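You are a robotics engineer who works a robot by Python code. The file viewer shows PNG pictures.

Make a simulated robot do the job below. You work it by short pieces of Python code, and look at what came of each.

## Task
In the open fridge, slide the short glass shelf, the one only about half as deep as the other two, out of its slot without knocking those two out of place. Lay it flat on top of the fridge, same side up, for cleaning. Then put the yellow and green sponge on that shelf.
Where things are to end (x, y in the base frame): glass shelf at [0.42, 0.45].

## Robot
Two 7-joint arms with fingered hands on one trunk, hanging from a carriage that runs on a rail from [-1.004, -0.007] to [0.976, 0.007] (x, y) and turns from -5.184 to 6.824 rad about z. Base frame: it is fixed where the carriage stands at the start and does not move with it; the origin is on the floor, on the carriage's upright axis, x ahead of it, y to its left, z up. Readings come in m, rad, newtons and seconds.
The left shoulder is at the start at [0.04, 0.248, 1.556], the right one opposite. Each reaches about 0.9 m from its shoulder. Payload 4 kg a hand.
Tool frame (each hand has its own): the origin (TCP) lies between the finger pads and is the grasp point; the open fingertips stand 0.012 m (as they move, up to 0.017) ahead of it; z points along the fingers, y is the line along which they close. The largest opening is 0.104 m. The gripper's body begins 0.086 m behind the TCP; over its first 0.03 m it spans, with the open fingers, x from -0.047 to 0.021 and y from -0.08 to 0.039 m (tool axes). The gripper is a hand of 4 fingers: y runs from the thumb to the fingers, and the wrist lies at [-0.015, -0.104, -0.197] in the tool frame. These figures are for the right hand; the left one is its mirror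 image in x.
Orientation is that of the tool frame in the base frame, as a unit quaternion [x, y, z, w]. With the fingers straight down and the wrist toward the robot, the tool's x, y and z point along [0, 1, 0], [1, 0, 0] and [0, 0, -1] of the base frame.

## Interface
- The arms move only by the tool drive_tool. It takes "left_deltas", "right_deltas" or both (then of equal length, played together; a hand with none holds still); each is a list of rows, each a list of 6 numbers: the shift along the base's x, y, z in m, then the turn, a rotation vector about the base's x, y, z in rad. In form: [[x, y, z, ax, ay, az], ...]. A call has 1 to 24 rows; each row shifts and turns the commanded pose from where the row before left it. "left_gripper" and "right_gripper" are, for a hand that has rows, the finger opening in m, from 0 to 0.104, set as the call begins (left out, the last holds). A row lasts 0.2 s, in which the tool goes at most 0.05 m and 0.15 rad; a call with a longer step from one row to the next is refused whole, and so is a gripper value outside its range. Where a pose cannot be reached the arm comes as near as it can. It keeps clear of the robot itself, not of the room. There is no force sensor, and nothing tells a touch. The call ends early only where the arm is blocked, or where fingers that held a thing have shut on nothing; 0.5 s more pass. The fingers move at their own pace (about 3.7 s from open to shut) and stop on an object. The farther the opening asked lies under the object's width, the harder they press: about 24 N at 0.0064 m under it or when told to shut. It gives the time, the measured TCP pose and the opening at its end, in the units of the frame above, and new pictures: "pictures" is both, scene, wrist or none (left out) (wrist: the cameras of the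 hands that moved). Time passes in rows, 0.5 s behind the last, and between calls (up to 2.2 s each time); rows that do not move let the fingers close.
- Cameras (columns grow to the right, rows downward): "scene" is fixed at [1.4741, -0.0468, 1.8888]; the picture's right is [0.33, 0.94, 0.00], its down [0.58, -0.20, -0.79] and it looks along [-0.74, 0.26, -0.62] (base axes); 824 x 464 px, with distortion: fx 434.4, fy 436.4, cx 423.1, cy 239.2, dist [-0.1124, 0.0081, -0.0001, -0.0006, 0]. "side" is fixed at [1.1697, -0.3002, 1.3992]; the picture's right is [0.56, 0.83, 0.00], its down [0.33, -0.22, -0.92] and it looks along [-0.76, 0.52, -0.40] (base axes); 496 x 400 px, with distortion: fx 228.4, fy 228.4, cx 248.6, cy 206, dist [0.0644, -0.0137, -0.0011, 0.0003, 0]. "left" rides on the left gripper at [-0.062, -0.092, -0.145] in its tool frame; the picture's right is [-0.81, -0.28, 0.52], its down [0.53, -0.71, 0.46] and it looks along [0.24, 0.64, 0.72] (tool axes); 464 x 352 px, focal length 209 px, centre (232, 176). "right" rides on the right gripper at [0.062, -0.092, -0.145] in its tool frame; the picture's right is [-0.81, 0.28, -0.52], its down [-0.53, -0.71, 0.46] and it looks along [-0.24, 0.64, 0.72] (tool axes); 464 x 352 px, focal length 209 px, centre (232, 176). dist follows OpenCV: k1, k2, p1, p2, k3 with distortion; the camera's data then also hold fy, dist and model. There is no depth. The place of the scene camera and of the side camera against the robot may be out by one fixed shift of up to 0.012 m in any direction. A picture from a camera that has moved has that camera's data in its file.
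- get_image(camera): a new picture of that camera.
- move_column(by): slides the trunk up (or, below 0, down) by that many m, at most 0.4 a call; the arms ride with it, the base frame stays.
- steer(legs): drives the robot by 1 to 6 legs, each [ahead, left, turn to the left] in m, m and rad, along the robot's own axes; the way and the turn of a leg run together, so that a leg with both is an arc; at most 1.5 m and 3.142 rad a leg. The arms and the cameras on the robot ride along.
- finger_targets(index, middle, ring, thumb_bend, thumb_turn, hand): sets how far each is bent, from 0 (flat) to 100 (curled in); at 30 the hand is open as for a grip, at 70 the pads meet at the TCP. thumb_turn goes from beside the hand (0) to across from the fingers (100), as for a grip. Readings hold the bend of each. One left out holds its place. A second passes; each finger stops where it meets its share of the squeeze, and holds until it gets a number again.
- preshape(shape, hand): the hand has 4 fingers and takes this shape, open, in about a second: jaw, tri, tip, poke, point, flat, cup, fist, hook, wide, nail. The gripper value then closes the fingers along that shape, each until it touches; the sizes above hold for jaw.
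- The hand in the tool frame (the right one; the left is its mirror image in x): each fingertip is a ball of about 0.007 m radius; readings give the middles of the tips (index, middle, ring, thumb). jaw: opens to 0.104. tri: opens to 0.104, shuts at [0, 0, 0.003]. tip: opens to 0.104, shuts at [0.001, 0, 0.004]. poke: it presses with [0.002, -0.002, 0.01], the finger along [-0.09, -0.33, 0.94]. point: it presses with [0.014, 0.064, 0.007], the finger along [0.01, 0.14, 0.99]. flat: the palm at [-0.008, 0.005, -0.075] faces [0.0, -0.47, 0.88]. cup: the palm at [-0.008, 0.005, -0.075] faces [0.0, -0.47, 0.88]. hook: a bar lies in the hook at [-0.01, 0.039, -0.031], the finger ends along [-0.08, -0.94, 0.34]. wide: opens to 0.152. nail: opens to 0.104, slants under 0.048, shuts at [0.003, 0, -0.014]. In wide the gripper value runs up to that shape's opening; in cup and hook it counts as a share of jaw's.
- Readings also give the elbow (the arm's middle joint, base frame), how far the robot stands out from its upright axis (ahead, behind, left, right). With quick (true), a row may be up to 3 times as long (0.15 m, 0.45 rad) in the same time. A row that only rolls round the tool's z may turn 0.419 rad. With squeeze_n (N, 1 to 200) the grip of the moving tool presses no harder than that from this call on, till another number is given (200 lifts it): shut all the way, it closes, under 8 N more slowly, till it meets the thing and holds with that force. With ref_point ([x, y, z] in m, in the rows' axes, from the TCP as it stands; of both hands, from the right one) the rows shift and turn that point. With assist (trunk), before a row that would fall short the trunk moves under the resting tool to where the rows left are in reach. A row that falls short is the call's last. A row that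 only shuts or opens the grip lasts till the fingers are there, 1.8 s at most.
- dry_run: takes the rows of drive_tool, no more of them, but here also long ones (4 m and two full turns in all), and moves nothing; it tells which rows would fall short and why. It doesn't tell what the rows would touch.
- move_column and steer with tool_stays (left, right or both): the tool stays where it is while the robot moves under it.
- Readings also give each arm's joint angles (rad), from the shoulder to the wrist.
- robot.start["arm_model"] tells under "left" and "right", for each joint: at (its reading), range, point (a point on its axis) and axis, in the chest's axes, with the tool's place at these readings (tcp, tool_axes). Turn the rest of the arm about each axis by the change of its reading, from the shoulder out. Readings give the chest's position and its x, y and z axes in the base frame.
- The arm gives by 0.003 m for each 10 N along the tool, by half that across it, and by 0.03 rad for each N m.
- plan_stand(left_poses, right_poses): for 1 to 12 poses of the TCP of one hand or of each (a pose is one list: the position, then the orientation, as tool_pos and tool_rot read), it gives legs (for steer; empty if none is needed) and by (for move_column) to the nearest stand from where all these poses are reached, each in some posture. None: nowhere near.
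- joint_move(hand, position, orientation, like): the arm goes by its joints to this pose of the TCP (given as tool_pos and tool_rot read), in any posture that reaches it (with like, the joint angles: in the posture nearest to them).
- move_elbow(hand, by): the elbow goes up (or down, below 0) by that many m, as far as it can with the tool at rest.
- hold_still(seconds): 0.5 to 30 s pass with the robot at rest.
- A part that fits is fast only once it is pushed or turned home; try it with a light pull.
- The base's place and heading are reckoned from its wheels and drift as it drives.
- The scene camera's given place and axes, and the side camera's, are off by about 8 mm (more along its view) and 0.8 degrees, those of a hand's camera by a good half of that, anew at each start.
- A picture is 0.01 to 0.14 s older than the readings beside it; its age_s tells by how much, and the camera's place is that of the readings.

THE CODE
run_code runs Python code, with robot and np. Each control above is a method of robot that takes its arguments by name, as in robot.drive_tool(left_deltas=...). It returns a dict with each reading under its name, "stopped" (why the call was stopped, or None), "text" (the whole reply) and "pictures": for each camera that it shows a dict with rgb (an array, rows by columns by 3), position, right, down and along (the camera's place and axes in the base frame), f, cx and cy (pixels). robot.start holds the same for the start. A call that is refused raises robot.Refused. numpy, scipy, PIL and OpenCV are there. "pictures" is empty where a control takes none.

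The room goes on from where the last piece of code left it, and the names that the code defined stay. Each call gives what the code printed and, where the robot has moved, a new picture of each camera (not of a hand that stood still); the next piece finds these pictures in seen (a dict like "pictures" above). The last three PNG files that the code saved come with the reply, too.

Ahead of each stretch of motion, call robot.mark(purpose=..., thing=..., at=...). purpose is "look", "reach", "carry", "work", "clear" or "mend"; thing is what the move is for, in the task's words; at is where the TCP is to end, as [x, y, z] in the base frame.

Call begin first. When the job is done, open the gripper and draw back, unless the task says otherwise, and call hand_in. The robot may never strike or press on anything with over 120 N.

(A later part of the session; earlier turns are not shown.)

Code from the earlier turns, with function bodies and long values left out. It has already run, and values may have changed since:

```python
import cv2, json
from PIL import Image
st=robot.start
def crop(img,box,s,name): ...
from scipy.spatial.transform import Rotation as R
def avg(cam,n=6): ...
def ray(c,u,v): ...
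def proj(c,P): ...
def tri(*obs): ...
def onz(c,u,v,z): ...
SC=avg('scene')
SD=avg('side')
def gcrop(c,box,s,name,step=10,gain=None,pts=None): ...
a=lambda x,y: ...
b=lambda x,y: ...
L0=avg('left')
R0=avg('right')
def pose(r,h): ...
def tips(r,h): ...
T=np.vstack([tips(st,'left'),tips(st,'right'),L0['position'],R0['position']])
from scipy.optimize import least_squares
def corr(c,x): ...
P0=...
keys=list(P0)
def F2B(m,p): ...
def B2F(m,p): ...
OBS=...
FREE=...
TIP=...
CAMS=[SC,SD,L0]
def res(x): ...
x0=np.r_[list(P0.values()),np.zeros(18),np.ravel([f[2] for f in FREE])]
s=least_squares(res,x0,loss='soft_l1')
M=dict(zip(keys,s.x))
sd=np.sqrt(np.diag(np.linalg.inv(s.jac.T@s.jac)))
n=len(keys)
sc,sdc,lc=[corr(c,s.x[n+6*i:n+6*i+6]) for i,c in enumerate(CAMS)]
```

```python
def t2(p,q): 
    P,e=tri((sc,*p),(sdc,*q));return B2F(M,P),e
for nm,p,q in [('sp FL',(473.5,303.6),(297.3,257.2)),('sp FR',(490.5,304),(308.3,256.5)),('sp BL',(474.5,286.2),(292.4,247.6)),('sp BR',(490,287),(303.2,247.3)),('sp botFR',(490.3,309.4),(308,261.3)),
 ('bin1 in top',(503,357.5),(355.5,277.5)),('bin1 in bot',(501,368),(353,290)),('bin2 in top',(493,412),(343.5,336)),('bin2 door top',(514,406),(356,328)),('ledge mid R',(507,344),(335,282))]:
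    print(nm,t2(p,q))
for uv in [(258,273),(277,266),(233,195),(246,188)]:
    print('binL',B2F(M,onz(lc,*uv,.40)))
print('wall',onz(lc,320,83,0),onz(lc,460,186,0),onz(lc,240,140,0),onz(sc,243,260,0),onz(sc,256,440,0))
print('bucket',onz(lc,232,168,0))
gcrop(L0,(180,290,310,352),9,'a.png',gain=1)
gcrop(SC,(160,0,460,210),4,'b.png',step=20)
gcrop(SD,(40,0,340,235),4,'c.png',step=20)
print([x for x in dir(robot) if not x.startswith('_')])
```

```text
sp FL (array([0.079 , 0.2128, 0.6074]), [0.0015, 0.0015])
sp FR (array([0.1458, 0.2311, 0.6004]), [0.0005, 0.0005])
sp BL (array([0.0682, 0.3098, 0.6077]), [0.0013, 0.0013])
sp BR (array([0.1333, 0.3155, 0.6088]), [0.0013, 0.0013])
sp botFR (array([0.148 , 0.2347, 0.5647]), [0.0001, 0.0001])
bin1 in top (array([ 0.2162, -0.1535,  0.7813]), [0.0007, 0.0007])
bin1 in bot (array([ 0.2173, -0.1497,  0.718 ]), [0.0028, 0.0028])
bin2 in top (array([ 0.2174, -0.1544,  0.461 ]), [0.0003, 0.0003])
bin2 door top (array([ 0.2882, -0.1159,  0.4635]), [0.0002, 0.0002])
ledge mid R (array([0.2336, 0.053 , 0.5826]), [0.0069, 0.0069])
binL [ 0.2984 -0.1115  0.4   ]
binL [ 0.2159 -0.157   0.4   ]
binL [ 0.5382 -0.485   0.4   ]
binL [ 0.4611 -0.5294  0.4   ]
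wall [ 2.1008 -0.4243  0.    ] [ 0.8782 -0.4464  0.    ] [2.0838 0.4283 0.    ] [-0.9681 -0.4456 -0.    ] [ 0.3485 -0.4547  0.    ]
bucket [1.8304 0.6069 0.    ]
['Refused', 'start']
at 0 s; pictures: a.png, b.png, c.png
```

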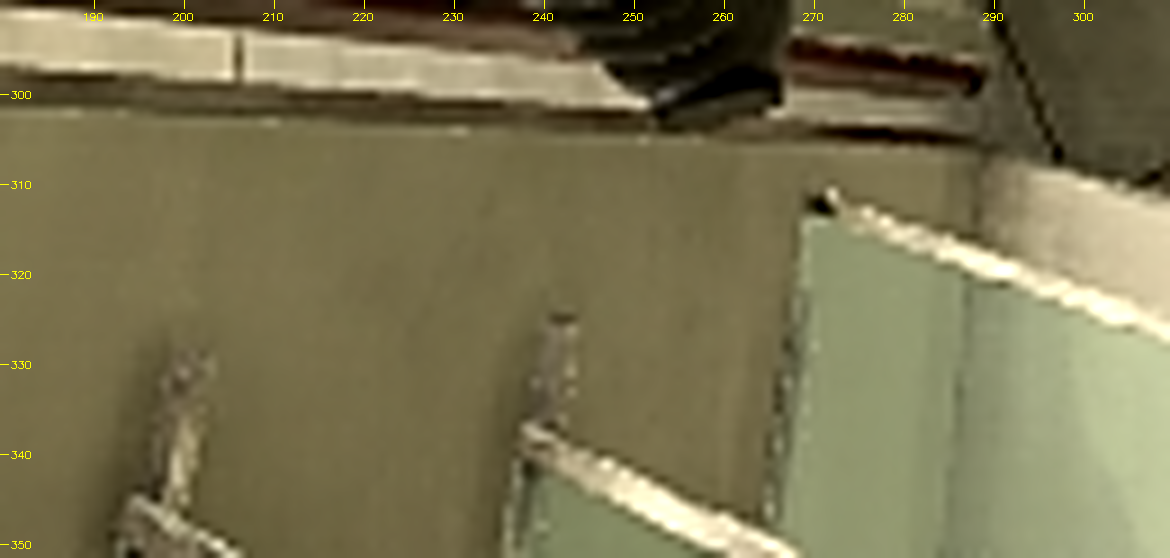

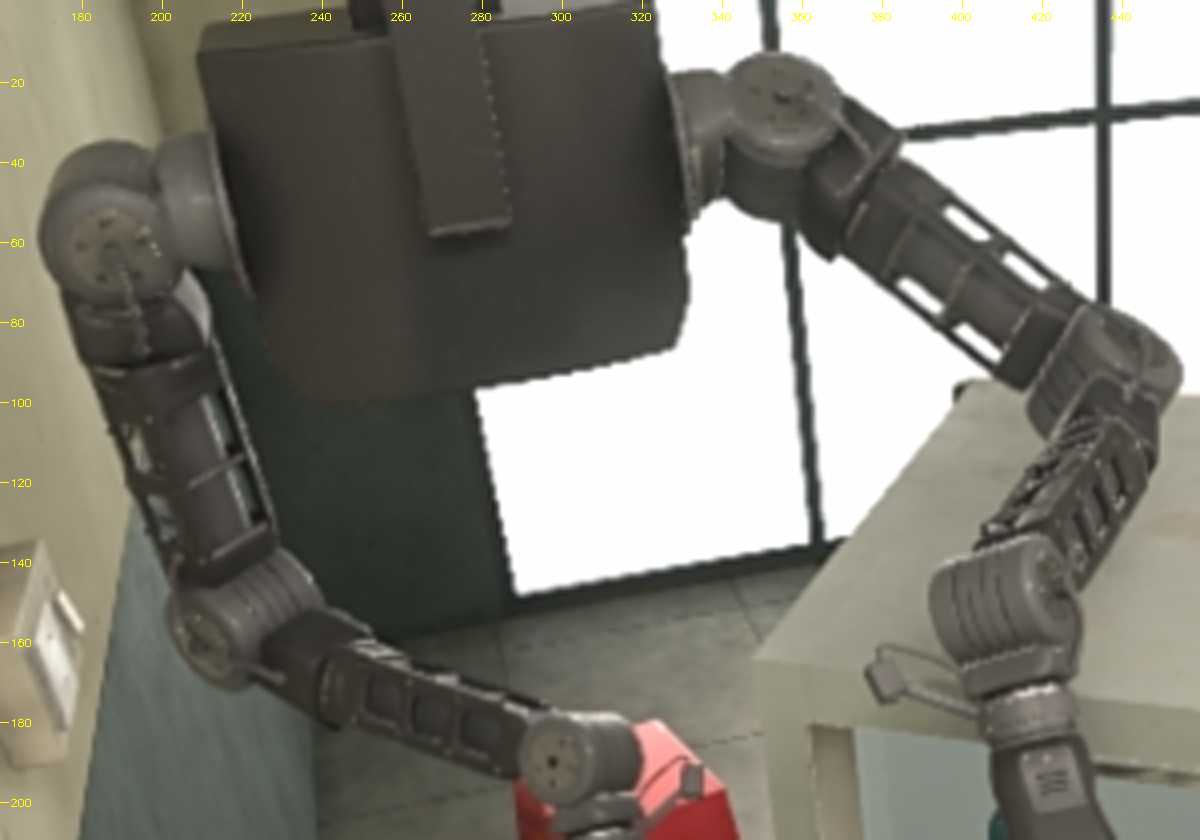

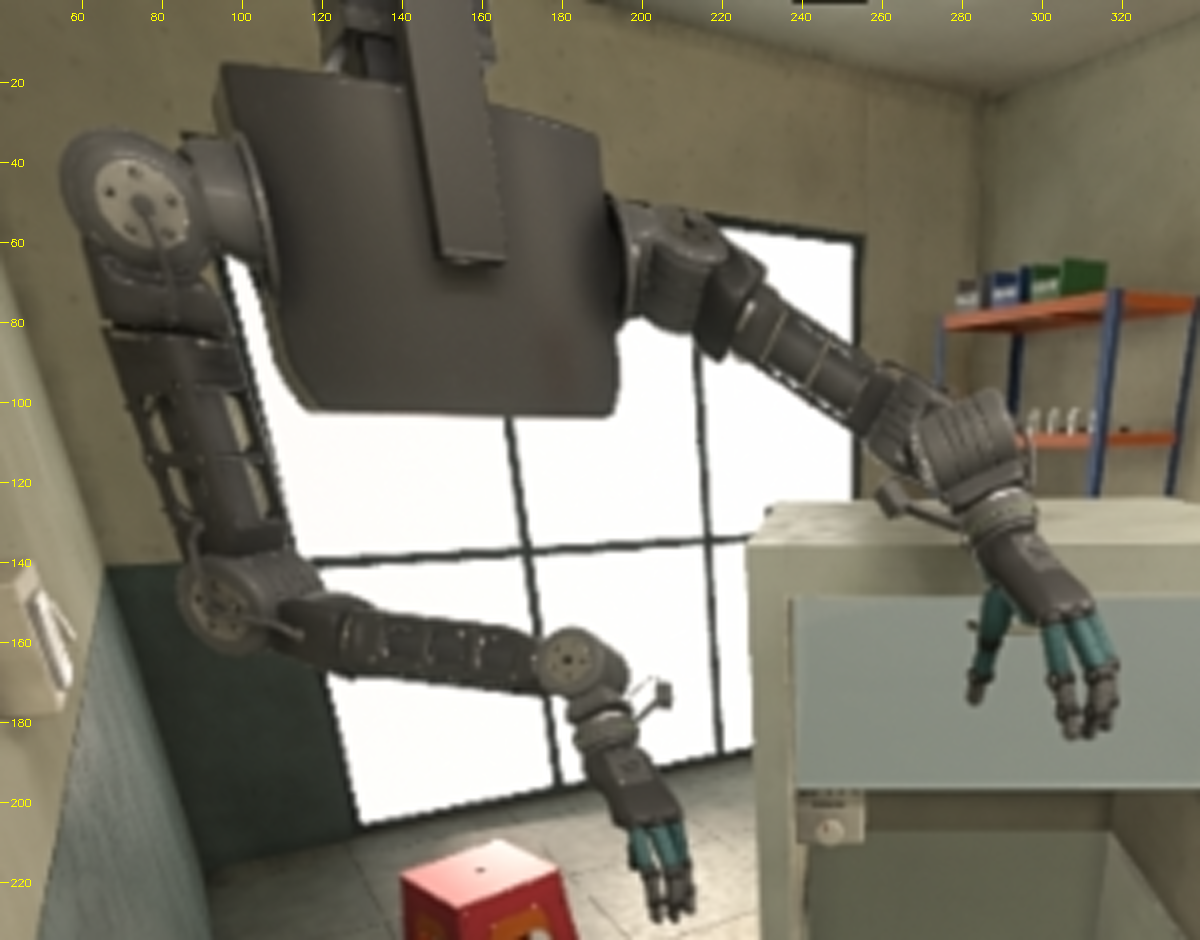

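```python
AM=st['arm_model']
def rod(a,t):
    K=np.array([[0,-a[2],a[1]],[a[2],0,-a[0]],[-a[1],a[0],0]]);return np.eye(3)+np.sin(t)*K+(1-np.cos(t))*K@K
def fk(h,q):
    m=AM[h];Rr=np.eye(3);t=np.zeros(3);pts=[];axs=[]
    for i in range(7):
        a=np.array(m['axis'][i]);a=a/np.linalg.norm(a);p=np.array(m['point'][i])
        pts.append(Rr@p+t);axs.append(Rr@a)
        Q=rod(a,q[i]-m['at'][i]);t=t+Rr@(p-Q@p);Rr=Rr@Q
    return Rr@np.array(m['tcp'])+t,Rr@np.array(m['tool_axes']).T,np.array(pts),np.array(axs)
for h in('left','right'):
    p,Rr,pts,axs=fk(h,np.zeros(7));print(h,p,'\n',Rr,'\n',np.c_[pts,axs])
pL,qL=pose(st,'left')
def ontool(c,u,v,p,q,x):
    o,d=ray(c,u,v);o=q.inv().apply(o-p);d=q.inv().apply(d);return o+d*(x-o[0])/d[0]
for nm,uv,x in [('th tip',(283,173.7),0),('th ip',(284.7,168),-.002),('th mcp',(286.8,160),-.005),('th base',(290,148),-.008),('ix mcp',(302.5,154),-.008),('ix pip',(304.7,169),-.007),('ix dip',(306,177.5),-.006),('ix tip',(306.8,182.4),-.0056)]:
    print(nm,ontool(sdc,*uv,pL,qL,x))
gcrop(SD,(270,130,325,190),16,'a.png',step=5,gain=1)
gcrop(R0,(160,100,464,352),4,'b.png',step=20,gain=1,pts=proj(R0,T[4:8]))
r=robot.dry_run(right_deltas=[[0,-.1,.1,0,0,0]]);print(r)
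```

```text
left [ 0.0047  0.2333 -0.8963] 
 [[-0.0001  0.7986 -0.6018]
 [ 1.      0.     -0.0001]
 [-0.0001 -0.6018 -0.7986]] 
 [[ 0.04    0.1765  0.      0.     -1.      0.    ]
 [ 0.04    0.2483  0.      1.      0.     -0.    ]
 [ 0.04    0.2483 -0.0973 -0.     -0.      1.    ]
 [ 0.0708  0.2483 -0.3244  0.0001 -1.     -0.    ]
 [ 0.04    0.2483 -0.4369  0.0001  0.0001  1.    ]
 [ 0.04    0.2483 -0.676   0.0002 -1.      0.    ]
 [ 0.04    0.2483 -0.7309  0.     -0.      1.    ]]
right [ 0.0047 -0.2333 -0.8965] 
 [[-0.0003  0.7986 -0.6018]
 [ 1.      0.0002 -0.0001]
 [ 0.     -0.6018 -0.7986]] 
 [[ 0.04   -0.1765  0.      0.     -1.      0.    ]
 [ 0.04   -0.2483  0.     -1.      0.     -0.    ]
 [ 0.04   -0.2483 -0.0973 -0.0001  0.0001 -1.    ]
 [ 0.0707 -0.2482 -0.3244  0.0001 -1.     -0.0001]
 [ 0.0399 -0.2482 -0.437   0.      0.     -1.    ]
 [ 0.0399 -0.2482 -0.676   0.0002 -1.     -0.    ]
 [ 0.0399 -0.2482 -0.7311  0.      0.     -1.    ]]
th tip [ 0.     -0.0598  0.002 ]
th ip [-0.002  -0.051  -0.0206]
th mcp [-0.005  -0.0403 -0.0505]
th base [-0.008  -0.0264 -0.0922]
ix mcp [-0.008   0.0298 -0.0814]
ix pip [-0.007   0.0441 -0.0373]
ix dip [-0.006   0.0521 -0.0118]
ix tip [-0.0056  0.0571  0.003 ]
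{'stopped': None, 'text': 'every row is in reach\nright fingertips at the last pose, as now bent (base frame): [[0.446, -0.077, 1.078], [0.447, -0.094, 1.077], [0.447, -0.111, 1.081], [0.329, -0.083, 1.079]]', 'every row is in reach': '', 'right fingertips at the last pose, as now bent (base frame)': [[0.446, -0.077, 1.078], [0.447, -0.094, 1.077], [0.447, -0.111, 1.081], [0.329, -0.083, 1.079]], 'pictures': {}}
at 0 s; pictures: scene, side, a.png, b.png
```

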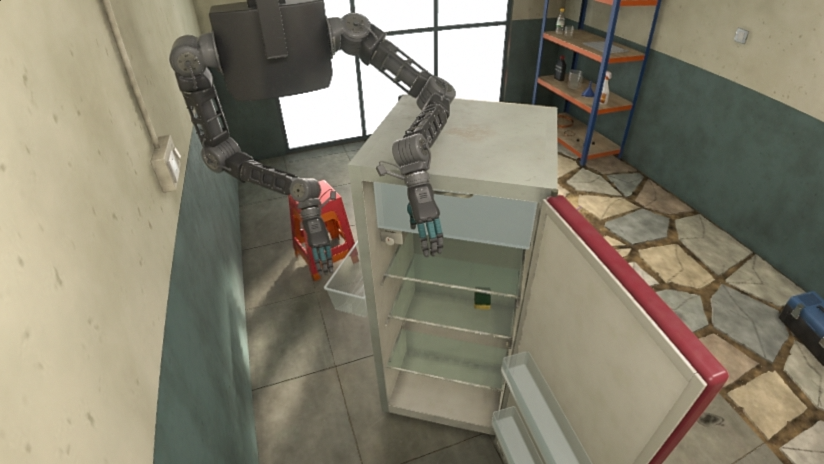

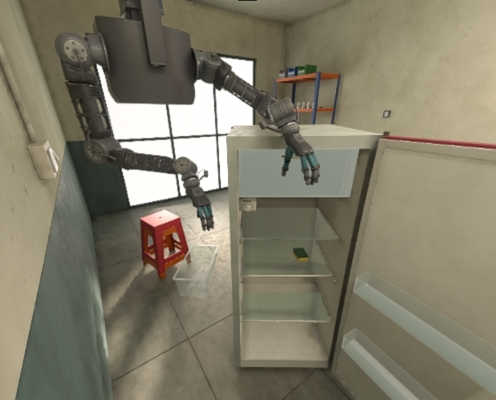

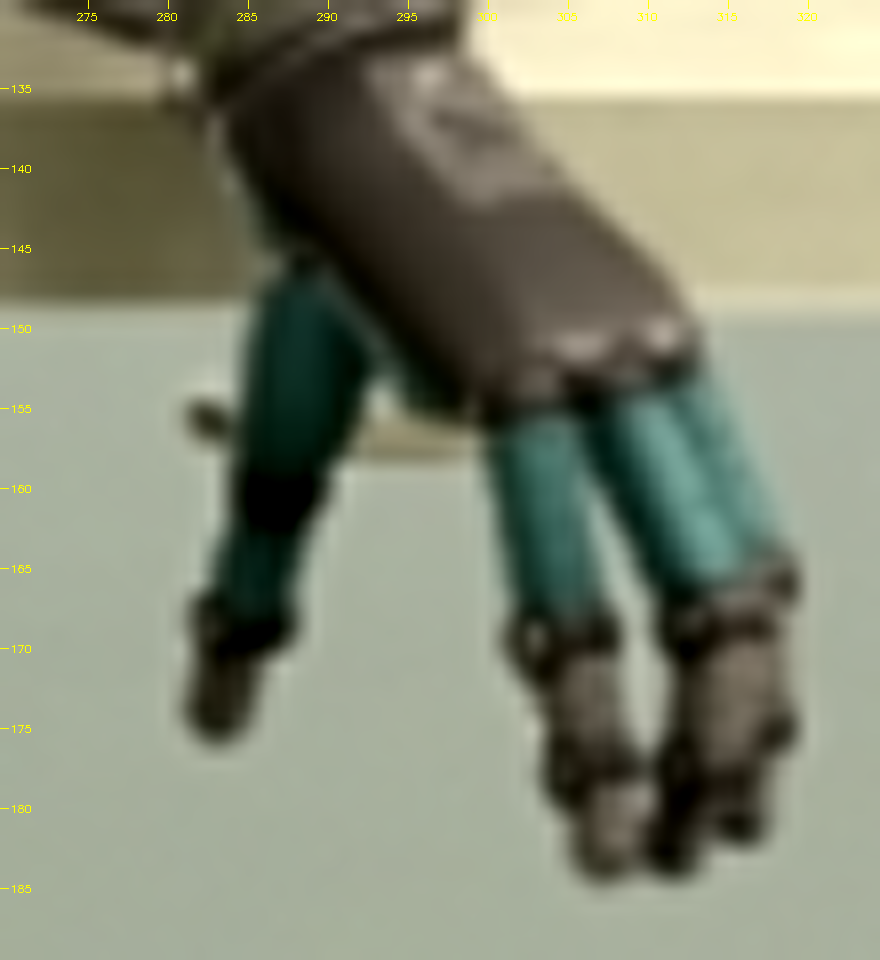

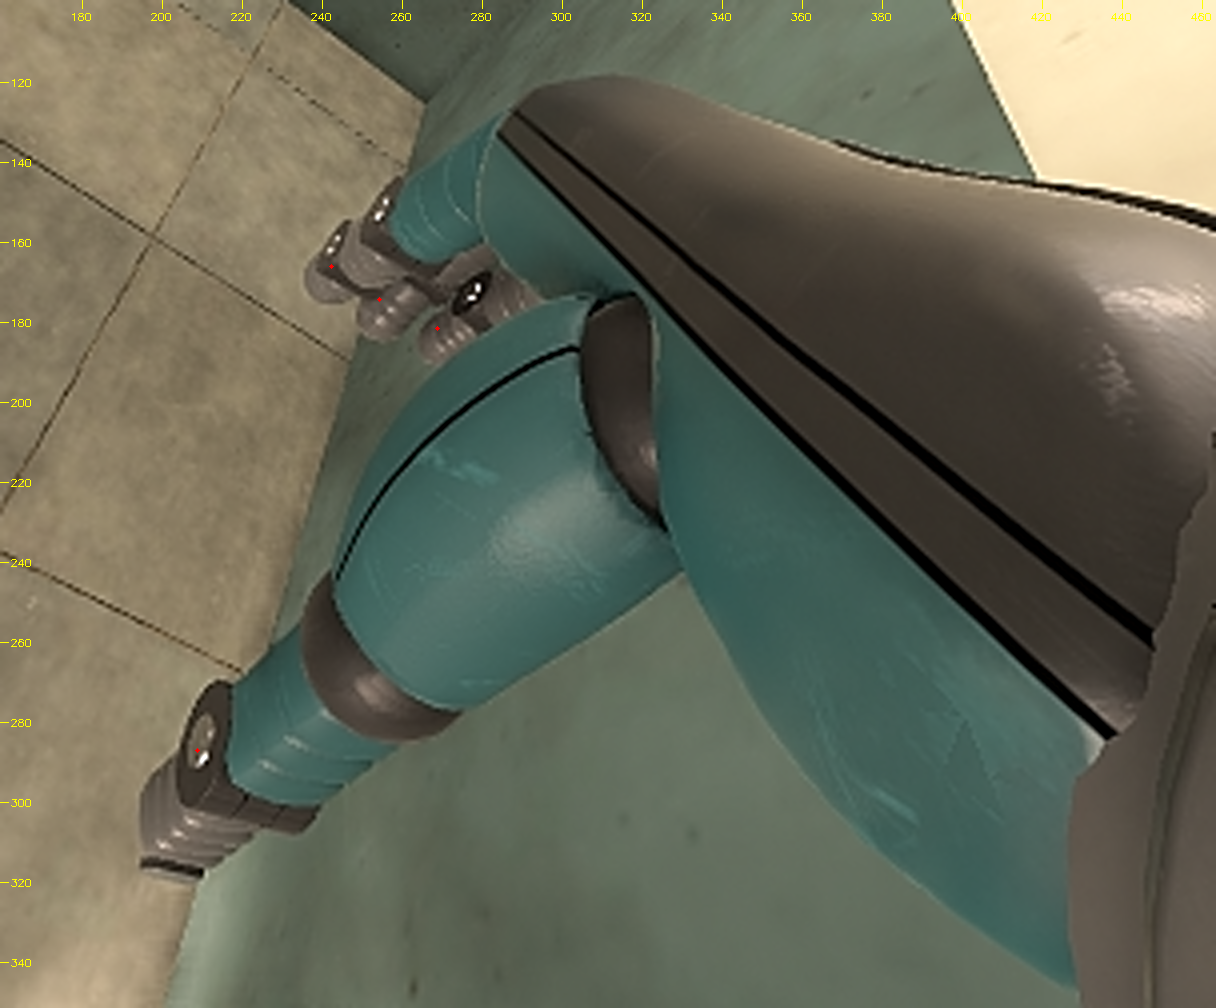

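```python
def ik(h,p,Rt,q0,it=60,w=None):
    q=np.array(q0,float);lo,hi=np.array(AM[h]['range']).T
    for i in range(it):
        pp,Rr,pts,axs=fk(h,q)
        e=np.r_[p-pp,R.from_matrix(Rt@Rr.T).as_rotvec()*.3]
        if np.linalg.norm(e)<1e-5:break
        J=np.r_[np.cross(axs,pp-pts).T,axs.T*.3]
        dq=J.T@np.linalg.solve(J@J.T+1e-4*np.eye(6),e);dq*=min(1,.3/np.abs(dq).max())
        q=np.clip(q+dq,lo+.02,hi-.02)
    return q,np.linalg.norm(e)
RF=lambda:R.from_euler('z',M['yaw'])
def up(th,yaw=0): return R.from_euler('z',yaw,degrees=True)*R.from_euler('x',-90+th,degrees=True)
def sim(h,way,q,head=None,bx=.976,n=8,pr=True):
    head=M['yaw']+np.pi/2 if head is None else head;Q=R.from_euler('z',head)
    prev=None;out=[]
    for nm,p,Rf,cz in way:
        p=np.array(p,float);mn=9
        for t in ([1] if prev is None else np.linspace(0,1,n+1)[1:]):
            if prev is None: pp,RR,c=p,Rf,cz
            else: pp=prev[0]+(p-prev[0])*t;RR=R.from_rotvec((Rf*prev[1].inv()).as_rotvec()*t)*prev[1];c=prev[2]+(cz-prev[2])*t
            C=np.array([bx,.007,c]);q,e=ik(h,Q.inv().apply(F2B(M,pp)-C),(Q.inv()*RF()*RR).as_matrix(),q);mn=min(mn,abs(q[5]))
        prev=(p,Rf,cz);_,_,pts,_=fk(h,q);el=Q.apply(pts[3])+C
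        if pr:print(h[0],nm,q.round(2),'err %.4f minj6 %.2f'%(e,mn),'elbF',B2F(M,el).round(2),'y %.2f'%el[1],'wrF',B2F(M,Q.apply(pts[5])+C).round(2))
        out.append(q)
    return out
for yaw in (0,-12):
  for h,sg in(('left',-1),('right',1)):
    U=up(10,sg*yaw);u=sg*.12
    way=[('pre',(u,-.14,.37),U,.89),('grasp',(u,.075,.34),U,.89),('out',(u,-.185,.34),U,.89),('left',(u-.065,-.185,.34),U,.89),('up',(u-.065,-.185,1.09),U,1.64),('up2',(u-.065,-.185,1.335),U,1.64),('lay',(u,-.02,1.305),U,1.64),('push',(u,.05,1.36),up(-5,sg*yaw),1.64)]
    sim(h,way,[-.3,.0,-.2,1.2,-1.5,.5,-1.2]);print()
```

```text
l pre [-0.58 -0.38 -0.17  1.59 -2.14 -0.15 -1.43] err 0.0143 minj6 0.15 elbF [-0.18 -0.65  0.62] y -0.15 wrF [-0.11 -0.36  0.43]
l grasp [ 0.18 -0.29 -0.14  0.87 -1.74 -0.29 -1.54] err 0.0000 minj6 0.18 elbF [-0.21 -0.42  0.59] y -0.05 wrF [-0.11 -0.14  0.41]
l out [-0.56 -0.13 -0.41  1.52 -1.91 -0.42 -1.38] err 0.0000 minj6 0.25 elbF [-0.25 -0.65  0.6 ] y -0.21 wrF [-0.11 -0.4   0.41]
l left [-0.6  -0.04 -0.33  1.62 -1.85 -0.33 -1.36] err 0.0000 minj6 0.33 elbF [-0.28 -0.67  0.61] y -0.25 wrF [-0.17 -0.4   0.41]
l up [-0.6  -0.04 -0.33  1.62 -1.85 -0.33 -1.36] err 0.0000 minj6 0.33 elbF [-0.28 -0.67  1.36] y -0.25 wrF [-0.17 -0.4   1.16]
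l up2 [-1.13 -0.38 -0.39  2.44 -2.84  0.34 -0.9 ] err 0.0807 minj6 0.04 elbF [-0.17 -0.76  1.49] y -0.21 wrF [-0.18 -0.42  1.39]
l lay [-0.47 -0.38 -0.11  2.02 -2.84  0.52 -0.64] err 0.0996 minj6 0.38 elbF [-0.18 -0.62  1.36] y -0.14 wrF [-0.2  -0.27  1.33]
l push [ 1.61  0.42 -2.05  1.88 -2.6   1.2   1.86] err 0.0000 minj6 0.63 elbF [-0.42 -0.2   1.64] y -0.09 wrF [-0.11 -0.14  1.48]

r pre [-0.6  -0.29 -0.    1.73 -2.4   0.05 -1.03] err 0.0000 minj6 0.05 elbF [ 0.1  -0.66  0.62] y 0.07 wrF [ 0.11 -0.35  0.44]
r grasp [ 0.11 -0.31  0.24  1.07 -2.48  0.06 -1.05] err 0.0000 minj6 0.06 elbF [ 0.1  -0.44  0.58] y 0.19 wrF [ 0.11 -0.14  0.41]
r out [-0.66 -0.12 -0.12  1.66 -2.34 -0.13 -0.94] err 0.0000 minj6 0.02 elbF [ 0.15 -0.68  0.62] y 0.10 wrF [ 0.11 -0.4   0.41]
r left [-0.65 -0.25 -0.18  1.6  -2.39 -0.2  -1.02] err 0.0000 minj6 0.14 elbF [ 0.11 -0.67  0.62] y 0.07 wrF [ 0.04 -0.4   0.41]
r up [-0.65 -0.25 -0.18  1.6  -2.39 -0.2  -1.02] err 0.0000 minj6 0.20 elbF [ 0.11 -0.67  1.37] y 0.07 wrF [ 0.04 -0.4   1.16]
r up2 [-1.13 -0.38 -0.43  2.42 -2.84  0.31 -0.95] err 0.0885 minj6 0.03 elbF [ 0.06 -0.76  1.49] y -0.02 wrF [ 0.05 -0.42  1.39]
r lay [-0.36 -0.38  0.03  2.11 -2.84  0.65 -0.54] err 0.0630 minj6 0.38 elbF [ 0.07 -0.58  1.35] y 0.09 wrF [ 0.14 -0.24  1.37]
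r push [ 1.4   0.84 -1.83  2.02 -2.74  1.14  1.58] err 0.0000 minj6 0.73 elbF [ 0.41 -0.27  1.59] y 0.55 wrF [ 0.11 -0.14  1.48]

l pre [-0.51 -0.38 -0.3   1.49 -1.94 -0.49 -1.48] err 0.0000 minj6 0.49 elbF [-0.18 -0.63  0.62] y -0.14 wrF [-0.06 -0.34  0.44]
l grasp [ 0.29 -0.34 -0.18  0.67 -1.8  -0.57 -1.33] err 0.0000 minj6 0.49 elbF [-0.19 -0.39  0.61] y -0.02 wrF [-0.06 -0.13  0.41]
l out [-0.52 -0.25 -0.41  1.42 -1.94 -0.63 -1.33] err 0.0000 minj6 0.53 elbF [-0.21 -0.64  0.61] y -0.17 wrF [-0.06 -0.39  0.41]
l left [-0.58 -0.16 -0.33  1.55 -1.87 -0.52 -1.34] err 0.0000 minj6 0.52 elbF [-0.24 -0.66  0.61] y -0.21 wrF [-0.13 -0.39  0.41]
l up [-0.58 -0.16 -0.33  1.55 -1.87 -0.52 -1.34] err 0.0000 minj6 0.52 elbF [-0.24 -0.66  1.36] y -0.21 wrF [-0.13 -0.39  1.16]
l up2 [-0.96 -0.36 -0.53  2.35 -1.21 -0.5  -2.48] err 0.0000 minj6 0.33 elbF [-0.18 -0.74  1.45] y -0.20 wrF [-0.13 -0.39  1.4 ]
l lay [-0.27 -0.38 -0.44  1.84 -1.1  -0.79 -2.42] err 0.0000 minj6 0.54 elbF [-0.17 -0.56  1.35] y -0.09 wrF [-0.06 -0.22  1.37]
l push [ 0.13 -0.38 -0.39  1.78 -0.72 -1.29 -2.67] err 0.0000 minj6 0.85 elbF [-0.17 -0.44  1.35] y -0.03 wrF [-0.07 -0.13  1.48]

r pre [-0.58 -0.38  0.04  1.69 -2.17 -0.1  -1.33] err 0.0329 minj6 0.10 elbF [ 0.07 -0.65  0.62] y 0.06 wrF [ 0.09 -0.35  0.43]
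r grasp [ 0.14 -0.27  0.05  0.98 -1.68 -0.3  -1.61] err 0.0000 minj6 0.18 elbF [ 0.11 -0.43  0.58] y 0.21 wrF [ 0.06 -0.13  0.41]
r out [-0.62 -0.14 -0.22  1.62 -1.87 -0.4  -1.32] err 0.0000 minj6 0.25 elbF [ 0.14 -0.67  0.61] y 0.10 wrF [ 0.06 -0.39  0.41]
r left [-0.58 -0.21 -0.32  1.52 -1.94 -0.51 -1.32] err 0.0000 minj6 0.42 elbF [ 0.11 -0.65  0.61] y 0.09 wrF [-0.   -0.39  0.41]
r up [-0.58 -0.21 -0.32  1.52 -1.94 -0.51 -1.32] err 0.0000 minj6 0.51 elbF [ 0.11 -0.65  1.36] y 0.09 wrF [-0.   -0.39  1.16]
r up2 [-0.97 -0.38 -0.57  2.32 -1.29 -0.51 -2.44] err 0.0000 minj6 0.34 elbF [ 0.05 -0.73  1.45] y -0.01 wrF [-0.   -0.39  1.4 ]
r lay [-0.32 -0.32 -0.2   2.03 -0.71 -0.69 -2.76] err 0.0000 minj6 0.54 elbF [ 0.08 -0.58  1.34] y 0.11 wrF [ 0.06 -0.22  1.37]
r push [ 0.07 -0.38 -0.13  1.96 -0.55 -1.23 -2.98] err 0.0000 minj6 0.76 elbF [ 0.07 -0.46  1.34] y 0.16 wrF [ 0.07 -0.13  1.48]
at 0 s; pictures: none, as the robot has not moved
```

```python
o,d=ray(R0,122,112);print('corner by right cam',o+d*(.397-o[0])/d[0], F2B(M,[-M['W'],0,0]))
def ik2(h,p,Rt,q0,j,val):
    f=lambda q:np.r_[fk(h,q)[0]-p,R.from_matrix(Rt@fk(h,q)[1].T).as_rotvec()*.3,(q[j]-val)*.1]
    s=least_squares(f,q0);return s.x,np.linalg.norm(s.fun)
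HEAD=M['yaw']+np.pi/2;Q=R.from_euler('z',HEAD)
for h,sg in(('left',-1),('right',1)):
    U=up(12,-sg*16);u=sg*.16
    for nm,p,Rf,cz in [('pre',(u-.058,-.15,.39),U,.89),('grasp',(u,.075,.34),U,.89),('up2',(u-.065,-.18,1.33),U,1.64),('lay',(u,-.02,1.305),U,1.64),('push',(u,.05,1.38),up(0,-sg*16),1.64)]:
        q=[-.3,.0,-.2,1.5,-1.5,-.5,-1.8]
        for j2 in(-.3,-.1,.1,.3,.6):
            C=np.array([.976,.007,cz]);q,e=ik2(h,Q.inv().apply(F2B(M,p)-C),(Q.inv()*RF()*Rf).as_matrix(),q,1,j2)
            el=Q.apply(fk(h,q)[2][3])+C
            if e<1e-3:print(h[0],nm,q.round(2),'elbF',B2F(M,el).round(2),'y %.2f'%el[1])
```

```text
corner by right cam [0.397  0.1286 1.004 ] [0.3968 0.1272 0.    ]
l pre [-0.6  -0.3  -0.19  1.7  -1.82 -0.4  -1.53] elbF [-0.2  -0.66  0.62] y -0.18
l pre [-0.55 -0.1  -0.35  1.7  -1.59 -0.59 -1.58] elbF [-0.26 -0.65  0.6 ] y -0.22
l pre [-0.45  0.1  -0.53  1.7  -1.41 -0.79 -1.56] elbF [-0.32 -0.62  0.59] y -0.26
l pre [-0.3   0.3  -0.76  1.7  -1.23 -1.02 -1.49] elbF [-0.38 -0.58  0.58] y -0.28
l grasp [ 0.28 -0.3  -0.17  0.69 -1.82 -0.6  -1.27] elbF [-0.21 -0.39  0.6 ] y -0.03
l grasp [ 0.38 -0.1  -0.76  0.69 -1.22 -0.81 -1.26] elbF [-0.25 -0.37  0.6 ] y -0.05
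l up2 [-0.9  -0.3  -0.45  2.35 -1.22 -0.54 -2.37] elbF [-0.2  -0.73  1.43] y -0.21
l up2 [-0.8  -0.1  -0.5   2.35 -1.21 -0.73 -2.24] elbF [-0.26 -0.72  1.4 ] y -0.26
l up2 [-0.68  0.1  -0.58  2.35 -1.17 -0.94 -2.13] elbF [-0.32 -0.69  1.37] y -0.29
l up2 [-0.53  0.3  -0.69  2.35 -1.11 -1.15 -2.02] elbF [-0.38 -0.65  1.36] y -0.32
l up2 [-0.16  0.6  -1.01  2.35 -0.94 -1.51 -1.8 ] elbF [-0.47 -0.53  1.36] y -0.33
l lay [-0.25 -0.3  -0.42  1.87 -1.11 -0.82 -2.32] elbF [-0.2  -0.56  1.34] y -0.11
l lay [-0.14 -0.1  -0.55  1.87 -1.02 -1.   -2.2 ] elbF [-0.26 -0.53  1.32] y -0.15
l lay [ 0.    0.1  -0.71  1.87 -0.9  -1.19 -2.05] elbF [-0.32 -0.48  1.32] y -0.17
l lay [ 0.23  0.3  -0.96  1.87 -0.72 -1.39 -1.85] elbF [-0.38 -0.42  1.33] y -0.19
l push [ 0.13 -0.3  -0.4   1.85 -0.74 -1.28 -2.6 ] elbF [-0.2  -0.44  1.34] y -0.05
l push [ 0.23 -0.1  -0.53  1.85 -0.61 -1.41 -2.44] elbF [-0.26 -0.41  1.33] y -0.08
l push [ 0.37  0.1  -0.7   1.85 -0.44 -1.52 -2.24] elbF [-0.32 -0.37  1.35] y -0.11
l push [ 0.59  0.3  -0.94  1.85 -0.21 -1.61 -1.98] elbF [-0.38 -0.32  1.39] y -0.13
r pre [-0.6  -0.3  -0.19  1.7  -1.82 -0.4  -1.53] elbF [ 0.09 -0.66  0.62] y 0.07
r pre [-0.55 -0.1  -0.35  1.7  -1.59 -0.59 -1.58] elbF [ 0.15 -0.65  0.6 ] y 0.12
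r pre [-0.45  0.1  -0.53  1.7  -1.41 -0.79 -1.56] elbF [ 0.21 -0.62  0.59] y 0.18
r pre [-0.3   0.3  -0.76  1.7  -1.23 -1.02 -1.49] elbF [ 0.27 -0.58  0.58] y 0.26
r grasp [ 0.16 -0.3   0.2   0.96 -2.01 -0.26 -1.37] elbF [ 0.1  -0.43  0.59] y 0.21
r grasp [ 0.16 -0.1  -0.16  0.96 -1.54 -0.44 -1.47] elbF [ 0.15 -0.43  0.58] y 0.25
r grasp [ 0.23  0.1  -0.56  0.97 -1.2  -0.64 -1.4 ] elbF [ 0.21 -0.41  0.58] y 0.30
r grasp [ 0.47  0.3  -1.17  0.97 -0.79 -0.88 -1.17] elbF [ 0.26 -0.35  0.61] y 0.38
r up2 [-0.89 -0.3  -0.49  2.33 -1.29 -0.56 -2.32] elbF [ 0.08 -0.73  1.43] y 0.02
r up2 [-0.78 -0.1  -0.54  2.33 -1.25 -0.77 -2.21] elbF [ 0.14 -0.71  1.39] y 0.08
r up2 [-0.65  0.1  -0.63  2.33 -1.2  -0.98 -2.12] elbF [ 0.2  -0.68  1.37] y 0.15
r up2 [-0.48  0.3  -0.75  2.33 -1.12 -1.2  -2.01] elbF [ 0.27 -0.63  1.35] y 0.23
r up2 [-0.04  0.6  -1.12  2.33 -0.92 -1.6  -1.76] elbF [ 0.35 -0.5   1.36] y 0.37
r lay [-0.32 -0.3  -0.14  2.03 -0.73 -0.65 -2.71] elbF [ 0.09 -0.57  1.34] y 0.11
r lay [-0.28 -0.1  -0.24  2.03 -0.76 -0.78 -2.49] elbF [ 0.15 -0.57  1.32] y 0.17
r lay [-0.22  0.1  -0.35  2.03 -0.74 -0.92 -2.3 ] elbF [ 0.21 -0.55  1.32] y 0.23
r lay [-0.13  0.3  -0.49  2.03 -0.7  -1.05 -2.12] elbF [ 0.27 -0.52  1.32] y 0.30
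r lay [ 0.12  0.6  -0.81  2.03 -0.58 -1.26 -1.82] elbF [ 0.36 -0.45  1.36] y 0.40
r push [ 0.07 -0.3  -0.11  2.01 -0.55 -1.19 -2.91] elbF [ 0.09 -0.45  1.33] y 0.18
r push [ 0.1  -0.1  -0.22  2.01 -0.47 -1.28 -2.74] elbF [ 0.15 -0.44  1.32] y 0.24
r push [ 0.16  0.1  -0.34  2.01 -0.37 -1.36 -2.55] elbF [ 0.21 -0.43  1.33] y 0.30
r push [ 0.25  0.3  -0.48  2.01 -0.26 -1.43 -2.36] elbF [ 0.27 -0.4   1.34] y 0.36
r push [ 0.49  0.6  -0.8   2.01 -0.05 -1.48 -2.02] elbF [ 0.36 -0.36  1.4 ] y 0.46
at 0 s; pictures: none, as the robot has not moved
```

```python
robot.mark(purpose="reach",thing="short glass shelf",at=F2B(M,[-.16,.075,.34]).round(3).tolist())
r=robot.steer(legs=[[.972,.003,0]]);print(r['text'])
```

```text
time: 5.2
left_tool_pos: [1.6165, 0.2484, 1.1828]
left_tool_rot: [0.711, 0.704, 0.0, 0.0]
left_gripper_width: 0.1036
left_shape: jaw
left_bend: [30.0, 30.0, 30.0, 30.0, 97.0]
left_fingertips: [[-0.0056, 0.058, 0.0034], [0.0109, 0.0586, 0.0043], [0.0282, 0.0597, 0.0001], [0.0, -0.059, 0.0015]]
left_joint angles: [0.798, 0.738, -0.951, 1.546, 0.616, -1.08, 0.728]
left_elbow: [1.2117, 0.4537, 1.3895]
right_tool_pos: [1.3612, 0.02, 0.982]
right_tool_rot: [0.711, 0.703, 0.0, 0.0]
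right_gripper_width: 0.1036
right_shape: jaw
right_bend: [30.0, 30.0, 30.0, 30.0, 97.0]
right_fingertips: [[0.0058, 0.058, 0.0034], [-0.0106, 0.0589, 0.0042], [-0.0276, 0.0583, 0.0004], [-0.0004, -0.0594, 0.0021]]
right_joint angles: [-0.091, 0.04, -0.761, 1.606, 2.613, 1.068, -2.234]
right_elbow: [1.0013, -0.2308, 1.2277]
trunk travel left (down, up): [-0.678, 0.085]
robot x, y, heading: [0.9726, 0.0085, -0.015]
stands out: [0.717, 0.094, 0.531, 0.32]
chest position: [0.9718, 0.0077, 1.5561]
chest axes: [[0.9999, -0.0111, 0.0001], [0.0111, 0.9999, 0.0], [-0.0001, 0.0, 1.0]]
at 5 s; pictures: scene, right, left, side
```

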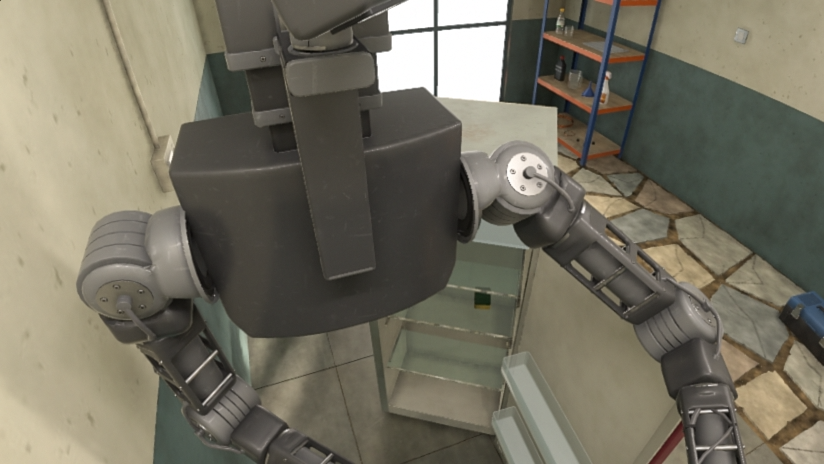

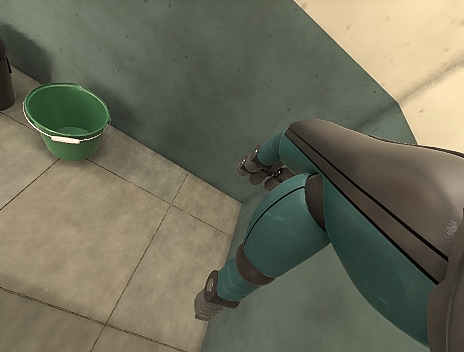

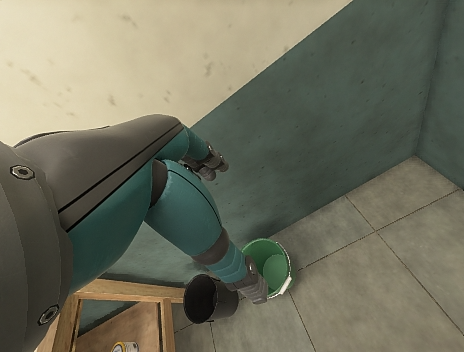

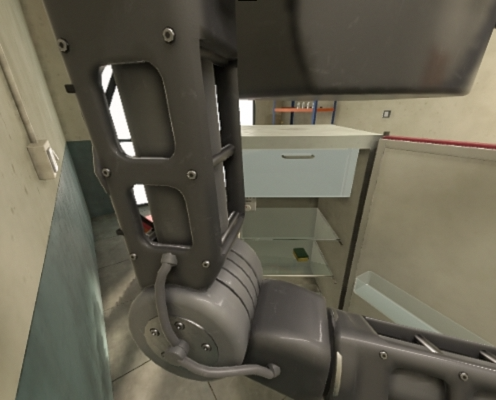

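```python
def chest(r): return np.array(r['chest position']),R.from_matrix(np.array(r['chest axes']).T)
C,Qc=chest(r)
G={}
for h,sg in(('left',-1),('right',1)):
    Rc=R.from_euler('z',-90,degrees=True)*up(12,-sg*16);pc=np.array([.397,-sg*.16,-.49])
    q,e=ik2(h,pc,Rc.as_matrix(),[-.55,-.1,-.35,1.7,-1.6,-.6,-1.6],1,0.0)
    G[h]=(Qc.apply(pc)+C,Qc*Rc,q)
    for qq in([q] if h=='left' else [q,np.r_[q[:4],q[4]+np.pi,-q[5],q[6]+np.pi]]):
        print(h,qq)
        q0=np.array(r[h+'_joint angles'])
        for t in np.linspace(0,1,11):
            p,_,pts,ax=fk(h,q0+(qq-q0)*t);el=Qc.apply(pts[3])+C
            print('  %.1f'%t,p.round(3),el.round(3),'door %.3f'%np.hypot(el[1]-.51,max(0,el[2]-1.295)))
```

```text
left [-0.5172  0.     -0.4368  1.7381 -1.4677 -0.6924 -1.6196]
  0.0 [ 0.642  0.248 -0.372] [1.213 0.453 1.39 ] door 0.110
  0.1 [ 0.629  0.232 -0.411] [1.199 0.435 1.356] door 0.097
  0.2 [ 0.615  0.218 -0.442] [1.178 0.415 1.324] door 0.099
  0.3 [ 0.598  0.205 -0.466] [1.151 0.395 1.295] door 0.115
  0.4 [ 0.578  0.194 -0.482] [1.119 0.375 1.271] door 0.135
  0.5 [ 0.555  0.185 -0.492] [1.082 0.353 1.253] door 0.157
  0.6 [ 0.529  0.179 -0.496] [1.043 0.332 1.241] door 0.178
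  0.7 [ 0.5    0.175 -0.496] [1.001 0.31  1.235] door 0.200
  0.8 [ 0.467  0.17  -0.494] [0.959 0.288 1.237] door 0.222
  0.9 [ 0.433  0.166 -0.491] [0.918 0.266 1.245] door 0.244
  1.0 [ 0.397  0.16  -0.49 ] [0.878 0.244 1.26 ] door 0.266
right [-0.5174 -0.     -0.4367  1.7383 -1.4678 -0.6924 -1.6197]
  0.0 [ 0.389  0.017 -0.574] [ 1.002 -0.233  1.23 ] door 0.743
  0.1 [ 0.442 -0.007 -0.534] [ 0.989 -0.232  1.231] door 0.742
  0.2 [ 0.471 -0.013 -0.484] [ 0.975 -0.231  1.232] door 0.741
  0.3 [ 0.479 -0.    -0.444] [ 0.962 -0.231  1.234] door 0.741
  0.4 [ 0.47   0.021 -0.426] [ 0.949 -0.23   1.236] door 0.740
  0.5 [ 0.453  0.039 -0.435] [ 0.936 -0.229  1.239] door 0.739
  0.6 [ 0.435  0.039 -0.464] [ 0.923 -0.229  1.242] door 0.739
  0.7 [ 0.421  0.014 -0.5  ] [ 0.91  -0.228  1.246] door 0.738
  0.8 [ 0.412 -0.036 -0.524] [ 0.898 -0.228  1.25 ] door 0.738
  0.9 [ 0.405 -0.099 -0.523] [ 0.885 -0.227  1.255] door 0.737
  1.0 [ 0.397 -0.16  -0.49 ] [ 0.873 -0.226  1.26 ] door 0.736
right [-0.5174 -0.     -0.4367  1.7383  1.6738  0.6924  1.5219]
  0.0 [ 0.389  0.017 -0.574] [ 1.002 -0.233  1.23 ] door 0.743
  0.1 [ 0.399  0.014 -0.569] [ 0.989 -0.232  1.231] door 0.742
  0.2 [ 0.41   0.007 -0.561] [ 0.975 -0.231  1.232] door 0.741
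  0.3 [ 0.42  -0.005 -0.55 ] [ 0.962 -0.231  1.234] door 0.741
  0.4 [ 0.428 -0.022 -0.538] [ 0.949 -0.23   1.236] door 0.740
  0.5 [ 0.433 -0.042 -0.525] [ 0.936 -0.229  1.239] door 0.739
  0.6 [ 0.433 -0.065 -0.513] [ 0.923 -0.229  1.242] door 0.739
  0.7 [ 0.43  -0.089 -0.503] [ 0.91  -0.228  1.246] door 0.738
  0.8 [ 0.422 -0.114 -0.495] [ 0.898 -0.228  1.25 ] door 0.738
  0.9 [ 0.41  -0.138 -0.491] [ 0.885 -0.227  1.255] door 0.737
  1.0 [ 0.397 -0.16  -0.49 ] [ 0.873 -0.226  1.26 ] door 0.736
at 5 s; pictures: none, as the robot has not moved
```

```python
def shake(a,yaw=0):
    a=np.radians(a);return R.from_euler('z',yaw,degrees=True)*R.from_matrix(np.array([[0,np.sin(a),np.cos(a)],[1,0,0],[0,np.cos(a),-np.sin(a)]]).T)
U=up(12,-16)
way=[('pre',(.1,-.15,.39),U,.89),('grasp',(.16,.075,.34),U,.89),('up2',(.095,-.18,1.33),U,1.64),('lay',(.16,-.02,1.305),U,1.64),('push',(.16,.05,1.38),U,1.64),('back',(.16,-.12,1.38),U,1.64),('pre sp',(.13,0,.64),shake(32,7),1.0),('sp',(.107,.26,.60),shake(32,7),1.0),('out',(.11,-.09,.66),shake(32,7),1.0),('up',(.08,-.07,1.36),shake(32,15),1.64),('put',(0,.16,1.325),shake(32,25),1.64)]
q=G['right'][2]
sim('right',way,q,n=16);print();_=sim('right',way,np.r_[q[:4],q[4]+np.pi,-q[5],q[6]+np.pi],n=16)
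```

```text
r pre [-0.5  -0.   -0.44  1.7  -1.49 -0.7  -1.58] err 0.0000 minj6 0.70 elbF [ 0.18 -0.64  0.59] y 0.15 wrF [ 0.03 -0.35  0.45]
r grasp [ 0.17 -0.03 -0.3   0.97 -1.41 -0.51 -1.46] err 0.0000 minj6 0.51 elbF [ 0.17 -0.42  0.58] y 0.27 wrF [ 0.09 -0.13  0.4 ]
r up2 [-0.73 -0.02 -0.57  2.33 -1.24 -0.85 -2.18] err 0.0000 minj6 0.52 elbF [ 0.17 -0.7   1.38] y 0.10 wrF [ 0.02 -0.38  1.39]
r lay [-0.25 -0.01 -0.29  2.03 -0.75 -0.84 -2.41] err 0.0000 minj6 0.84 elbF [ 0.18 -0.56  1.32] y 0.19 wrF [ 0.09 -0.22  1.37]
r push [ 0.02 -0.04 -0.27  1.99 -0.6  -1.02 -2.58] err 0.0000 minj6 0.85 elbF [ 0.17 -0.47  1.32] y 0.24 wrF [ 0.09 -0.15  1.44]
r back [-0.52  0.04 -0.39  2.44 -0.81 -0.98 -2.47] err 0.0000 minj6 0.98 elbF [ 0.19 -0.64  1.34] y 0.16 wrF [ 0.09 -0.32  1.44]
r pre sp [ 1.1   0.65 -1.83  1.91  0.01 -1.79 -2.98] err 0.0000 minj6 1.02 elbF [ 0.36 -0.26  0.87] y 0.51 wrF [ 0.05 -0.19  0.73]
r sp [ 1.23 -0.16 -2.55  0.32  0.93 -0.87 -2.98] err 0.0320 minj6 0.87 elbF [ 0.12 -0.22  0.87] y 0.34 wrF [0.02 0.07 0.69]
r out [ 1.72  0.18 -2.54  2.15  0.69 -1.81 -2.21] err 0.0000 minj6 0.99 elbF [ 0.23 -0.18  1.02] y 0.45 wrF [ 0.03 -0.28  0.75]
r up [ 1.91  0.21 -2.49  2.25  0.68 -1.72 -2.35] err 0.0000 minj6 1.72 elbF [ 0.24 -0.2   1.72] y 0.45 wrF [ 0.02 -0.27  1.45]
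r put [ 1.73  0.04 -2.48  1.4   0.61 -1.13 -2.75] err 0.0000 minj6 1.13 elbF [ 0.18 -0.18  1.67] y 0.41 wrF [-0.02 -0.04  1.42]

r pre [-0.5  -0.   -0.44  1.7   1.65  0.7   1.56] err 0.0000 minj6 0.70 elbF [ 0.18 -0.64  0.59] y 0.15 wrF [ 0.03 -0.35  0.45]
r grasp [ 0.17 -0.03 -0.3   0.96  1.73  0.51  1.68] err 0.0000 minj6 0.51 elbF [ 0.17 -0.42  0.58] y 0.27 wrF [ 0.09 -0.13  0.4 ]
r up2 [-0.73 -0.02 -0.57  2.33  1.91  0.85  0.96] err 0.0000 minj6 0.52 elbF [ 0.17 -0.7   1.38] y 0.10 wrF [ 0.02 -0.38  1.39]
r lay [-0.25 -0.01 -0.29  2.03  2.39  0.84  0.73] err 0.0000 minj6 0.84 elbF [ 0.18 -0.56  1.32] y 0.19 wrF [ 0.09 -0.22  1.37]
r push [ 0.02 -0.04 -0.27  1.99  2.54  1.02  0.56] err 0.0000 minj6 0.85 elbF [ 0.17 -0.47  1.32] y 0.24 wrF [ 0.09 -0.15  1.44]
r back [-0.52  0.04 -0.39  2.44  2.33  0.98  0.67] err 0.0000 minj6 0.98 elbF [ 0.19 -0.64  1.34] y 0.16 wrF [ 0.09 -0.32  1.44]
r pre sp [ 0.08  0.3  -0.64  1.91  2.35  1.43 -0.66] err 0.0000 minj6 1.02 elbF [ 0.27 -0.46  0.69] y 0.33 wrF [ 0.05 -0.19  0.73]
r sp [ 0.95 -0.15 -0.64  0.31  2.32  0.88 -0.27] err 0.0000 minj6 0.88 elbF [ 0.12 -0.23  0.84] y 0.33 wrF [0.02 0.07 0.69]
r out [-0.1   0.34 -0.73  2.15  2.21  1.56 -0.67] err 0.0000 minj6 1.01 elbF [ 0.28 -0.52  0.69] y 0.30 wrF [ 0.03 -0.28  0.75]
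r up [-0.    0.32 -0.73  2.25  2.32  1.57 -0.86] err 0.0000 minj6 1.56 elbF [ 0.27 -0.48  1.33] y 0.31 wrF [ 0.02 -0.27  1.45]
r put [ 0.52  0.05 -0.68  1.4   2.55  1.14 -0.85] err 0.0000 minj6 1.14 elbF [ 0.19 -0.32  1.37] y 0.34 wrF [-0.02 -0.04  1.42]
at 5 s; pictures: none, as the robot has not moved
```

```python
LOG=[]
def show(r):
    print('t',r['time'],'stopped',r['stopped'],'chest',r['chest position'],'xyh',r['robot x, y, heading'],'out',r['stands out'])
    for h in('left','right'):
        p,q=pose(r,h);e=(RF().inv()*q).as_euler('ZXZ',degrees=True)
        print(h,'F',B2F(M,p),'yaw/tilt/roll',np.array([(e[0])%360-180,90-e[1],e[2]%360-180]).round(1),'w',r[h+'_gripper_width'],'q',r[h+'_joint angles'],'elbF',B2F(M,r[h+'_elbow']).round(2),'y',r[h+'_elbow'][1])
    LOG.append(r)
for h in('right','left'):
    p,Rq,q=G[h]
    r=robot.joint_move(hand=h,position=p.tolist(),orientation=Rq.as_quat().tolist(),like=np.r_[q[:4],q[4]+np.pi,-q[5],q[6]+np.pi].tolist());show(r)
    if r['stopped']:break
```

```text
t 10.1 stopped None chest [0.972, 0.0076, 1.5564] xyh [0.9729, 0.0085, -0.015] out [0.717, 0.139, 0.531, 0.367]
solution.py:74: UserWarning: Gimbal lock detected. Setting third angle to zero since it is not possible to uniquely determine all angles.
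left F [ 0.5017 -0.9413  1.1826] yaw/tilt/roll [-146.4  -90.  -180. ] w 0.1036 q [0.798, 0.738, -0.953, 1.546, 0.616, -1.079, 0.728] elbF [ 0.45 -0.5   1.39] y 0.4527
right F [ 0.0268 -0.9629  1.0653] yaw/tilt/roll [-162.5   12.     0.1] w 0.1036 q [-0.398, 0.202, -0.632, 1.738, 1.836, 0.904, 1.578] elbF [-0.34 -0.66  1.25] y -0.2875
t 13.4 stopped None chest [0.9721, 0.0077, 1.5561] xyh [0.9729, 0.0085, -0.015] out [0.427, 0.139, 0.367, 0.367]
left F [ 0.2932 -0.7857  1.0655] yaw/tilt/roll [-130.2   12.1   -0.2] w 0.1037 q [-0.398, 0.204, -0.632, 1.74, 1.838, 0.908, 1.581] elbF [ 0.15 -0.33  1.25] y 0.3016
right F [ 0.0269 -0.963   1.0654] yaw/tilt/roll [-162.3   12.     0.1] w 0.1036 q [-0.398, 0.202, -0.632, 1.74, 1.838, 0.904, 1.576] elbF [-0.34 -0.65  1.25] y -0.2878
at 13 s; pictures: scene, right, left, side
```

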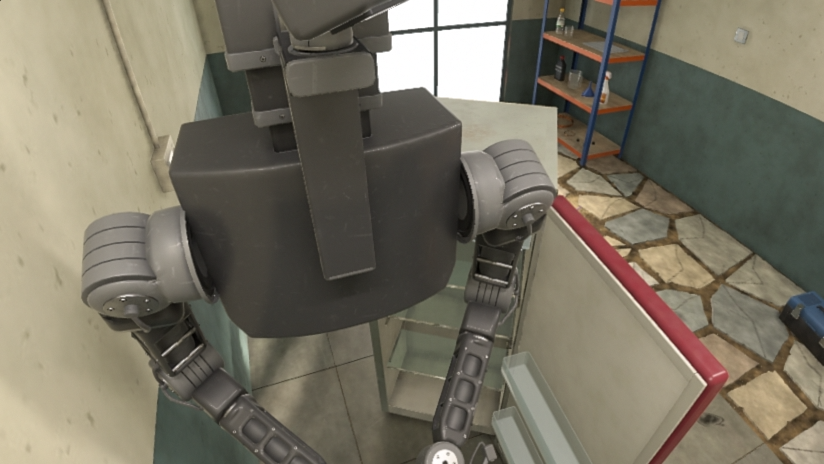

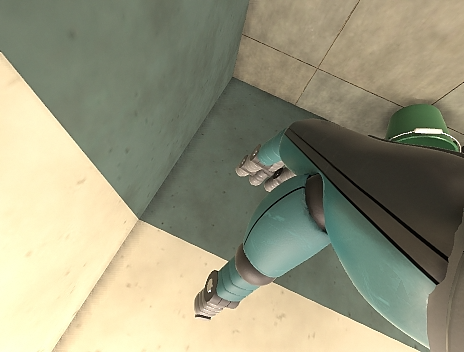

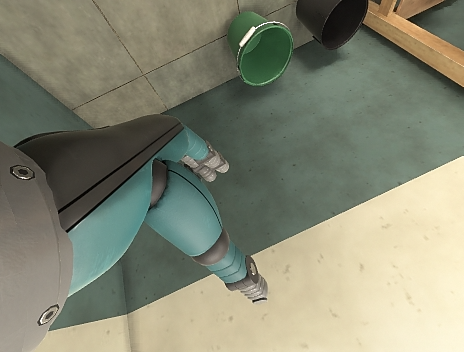

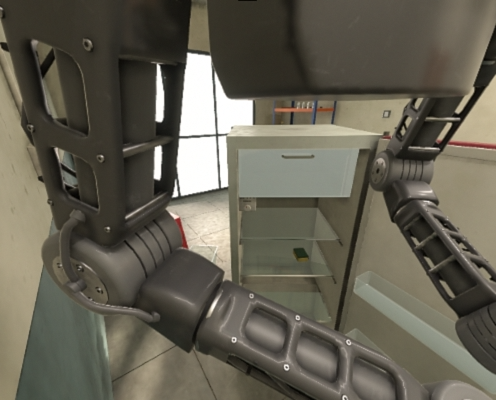

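```python
r=robot.steer(legs=[[0,0,float(HEAD+.009)]]);show(r)
V=[]
def snap(r,n=4,hs=('left','right')):
    d={h:avg(h,n) for h in hs};d['r']=r;V.append(d);return d
_=snap(r)
```

```text
t 19.8 stopped None chest [0.972, 0.0077, 1.5561] xyh [0.971, 0.0087, 2.552] out [0.427, 0.139, 0.368, 0.367]
left F [-0.223  -0.1476  1.0663] yaw/tilt/roll [16.6 12.1 -0.1] w 0.1037 q [-0.398, 0.204, -0.632, 1.74, 1.838, 0.908, 1.581] elbF [-0.36 -0.61  1.25] y -0.2727
right F [ 0.0971 -0.1462  1.066 ] yaw/tilt/roll [-15.4  12.1   0.1] w 0.1036 q [-0.398, 0.202, -0.632, 1.74, 1.838, 0.906, 1.576] elbF [ 0.24 -0.6   1.25] y 0.2206
at 20 s; pictures: scene, right, left, side
```

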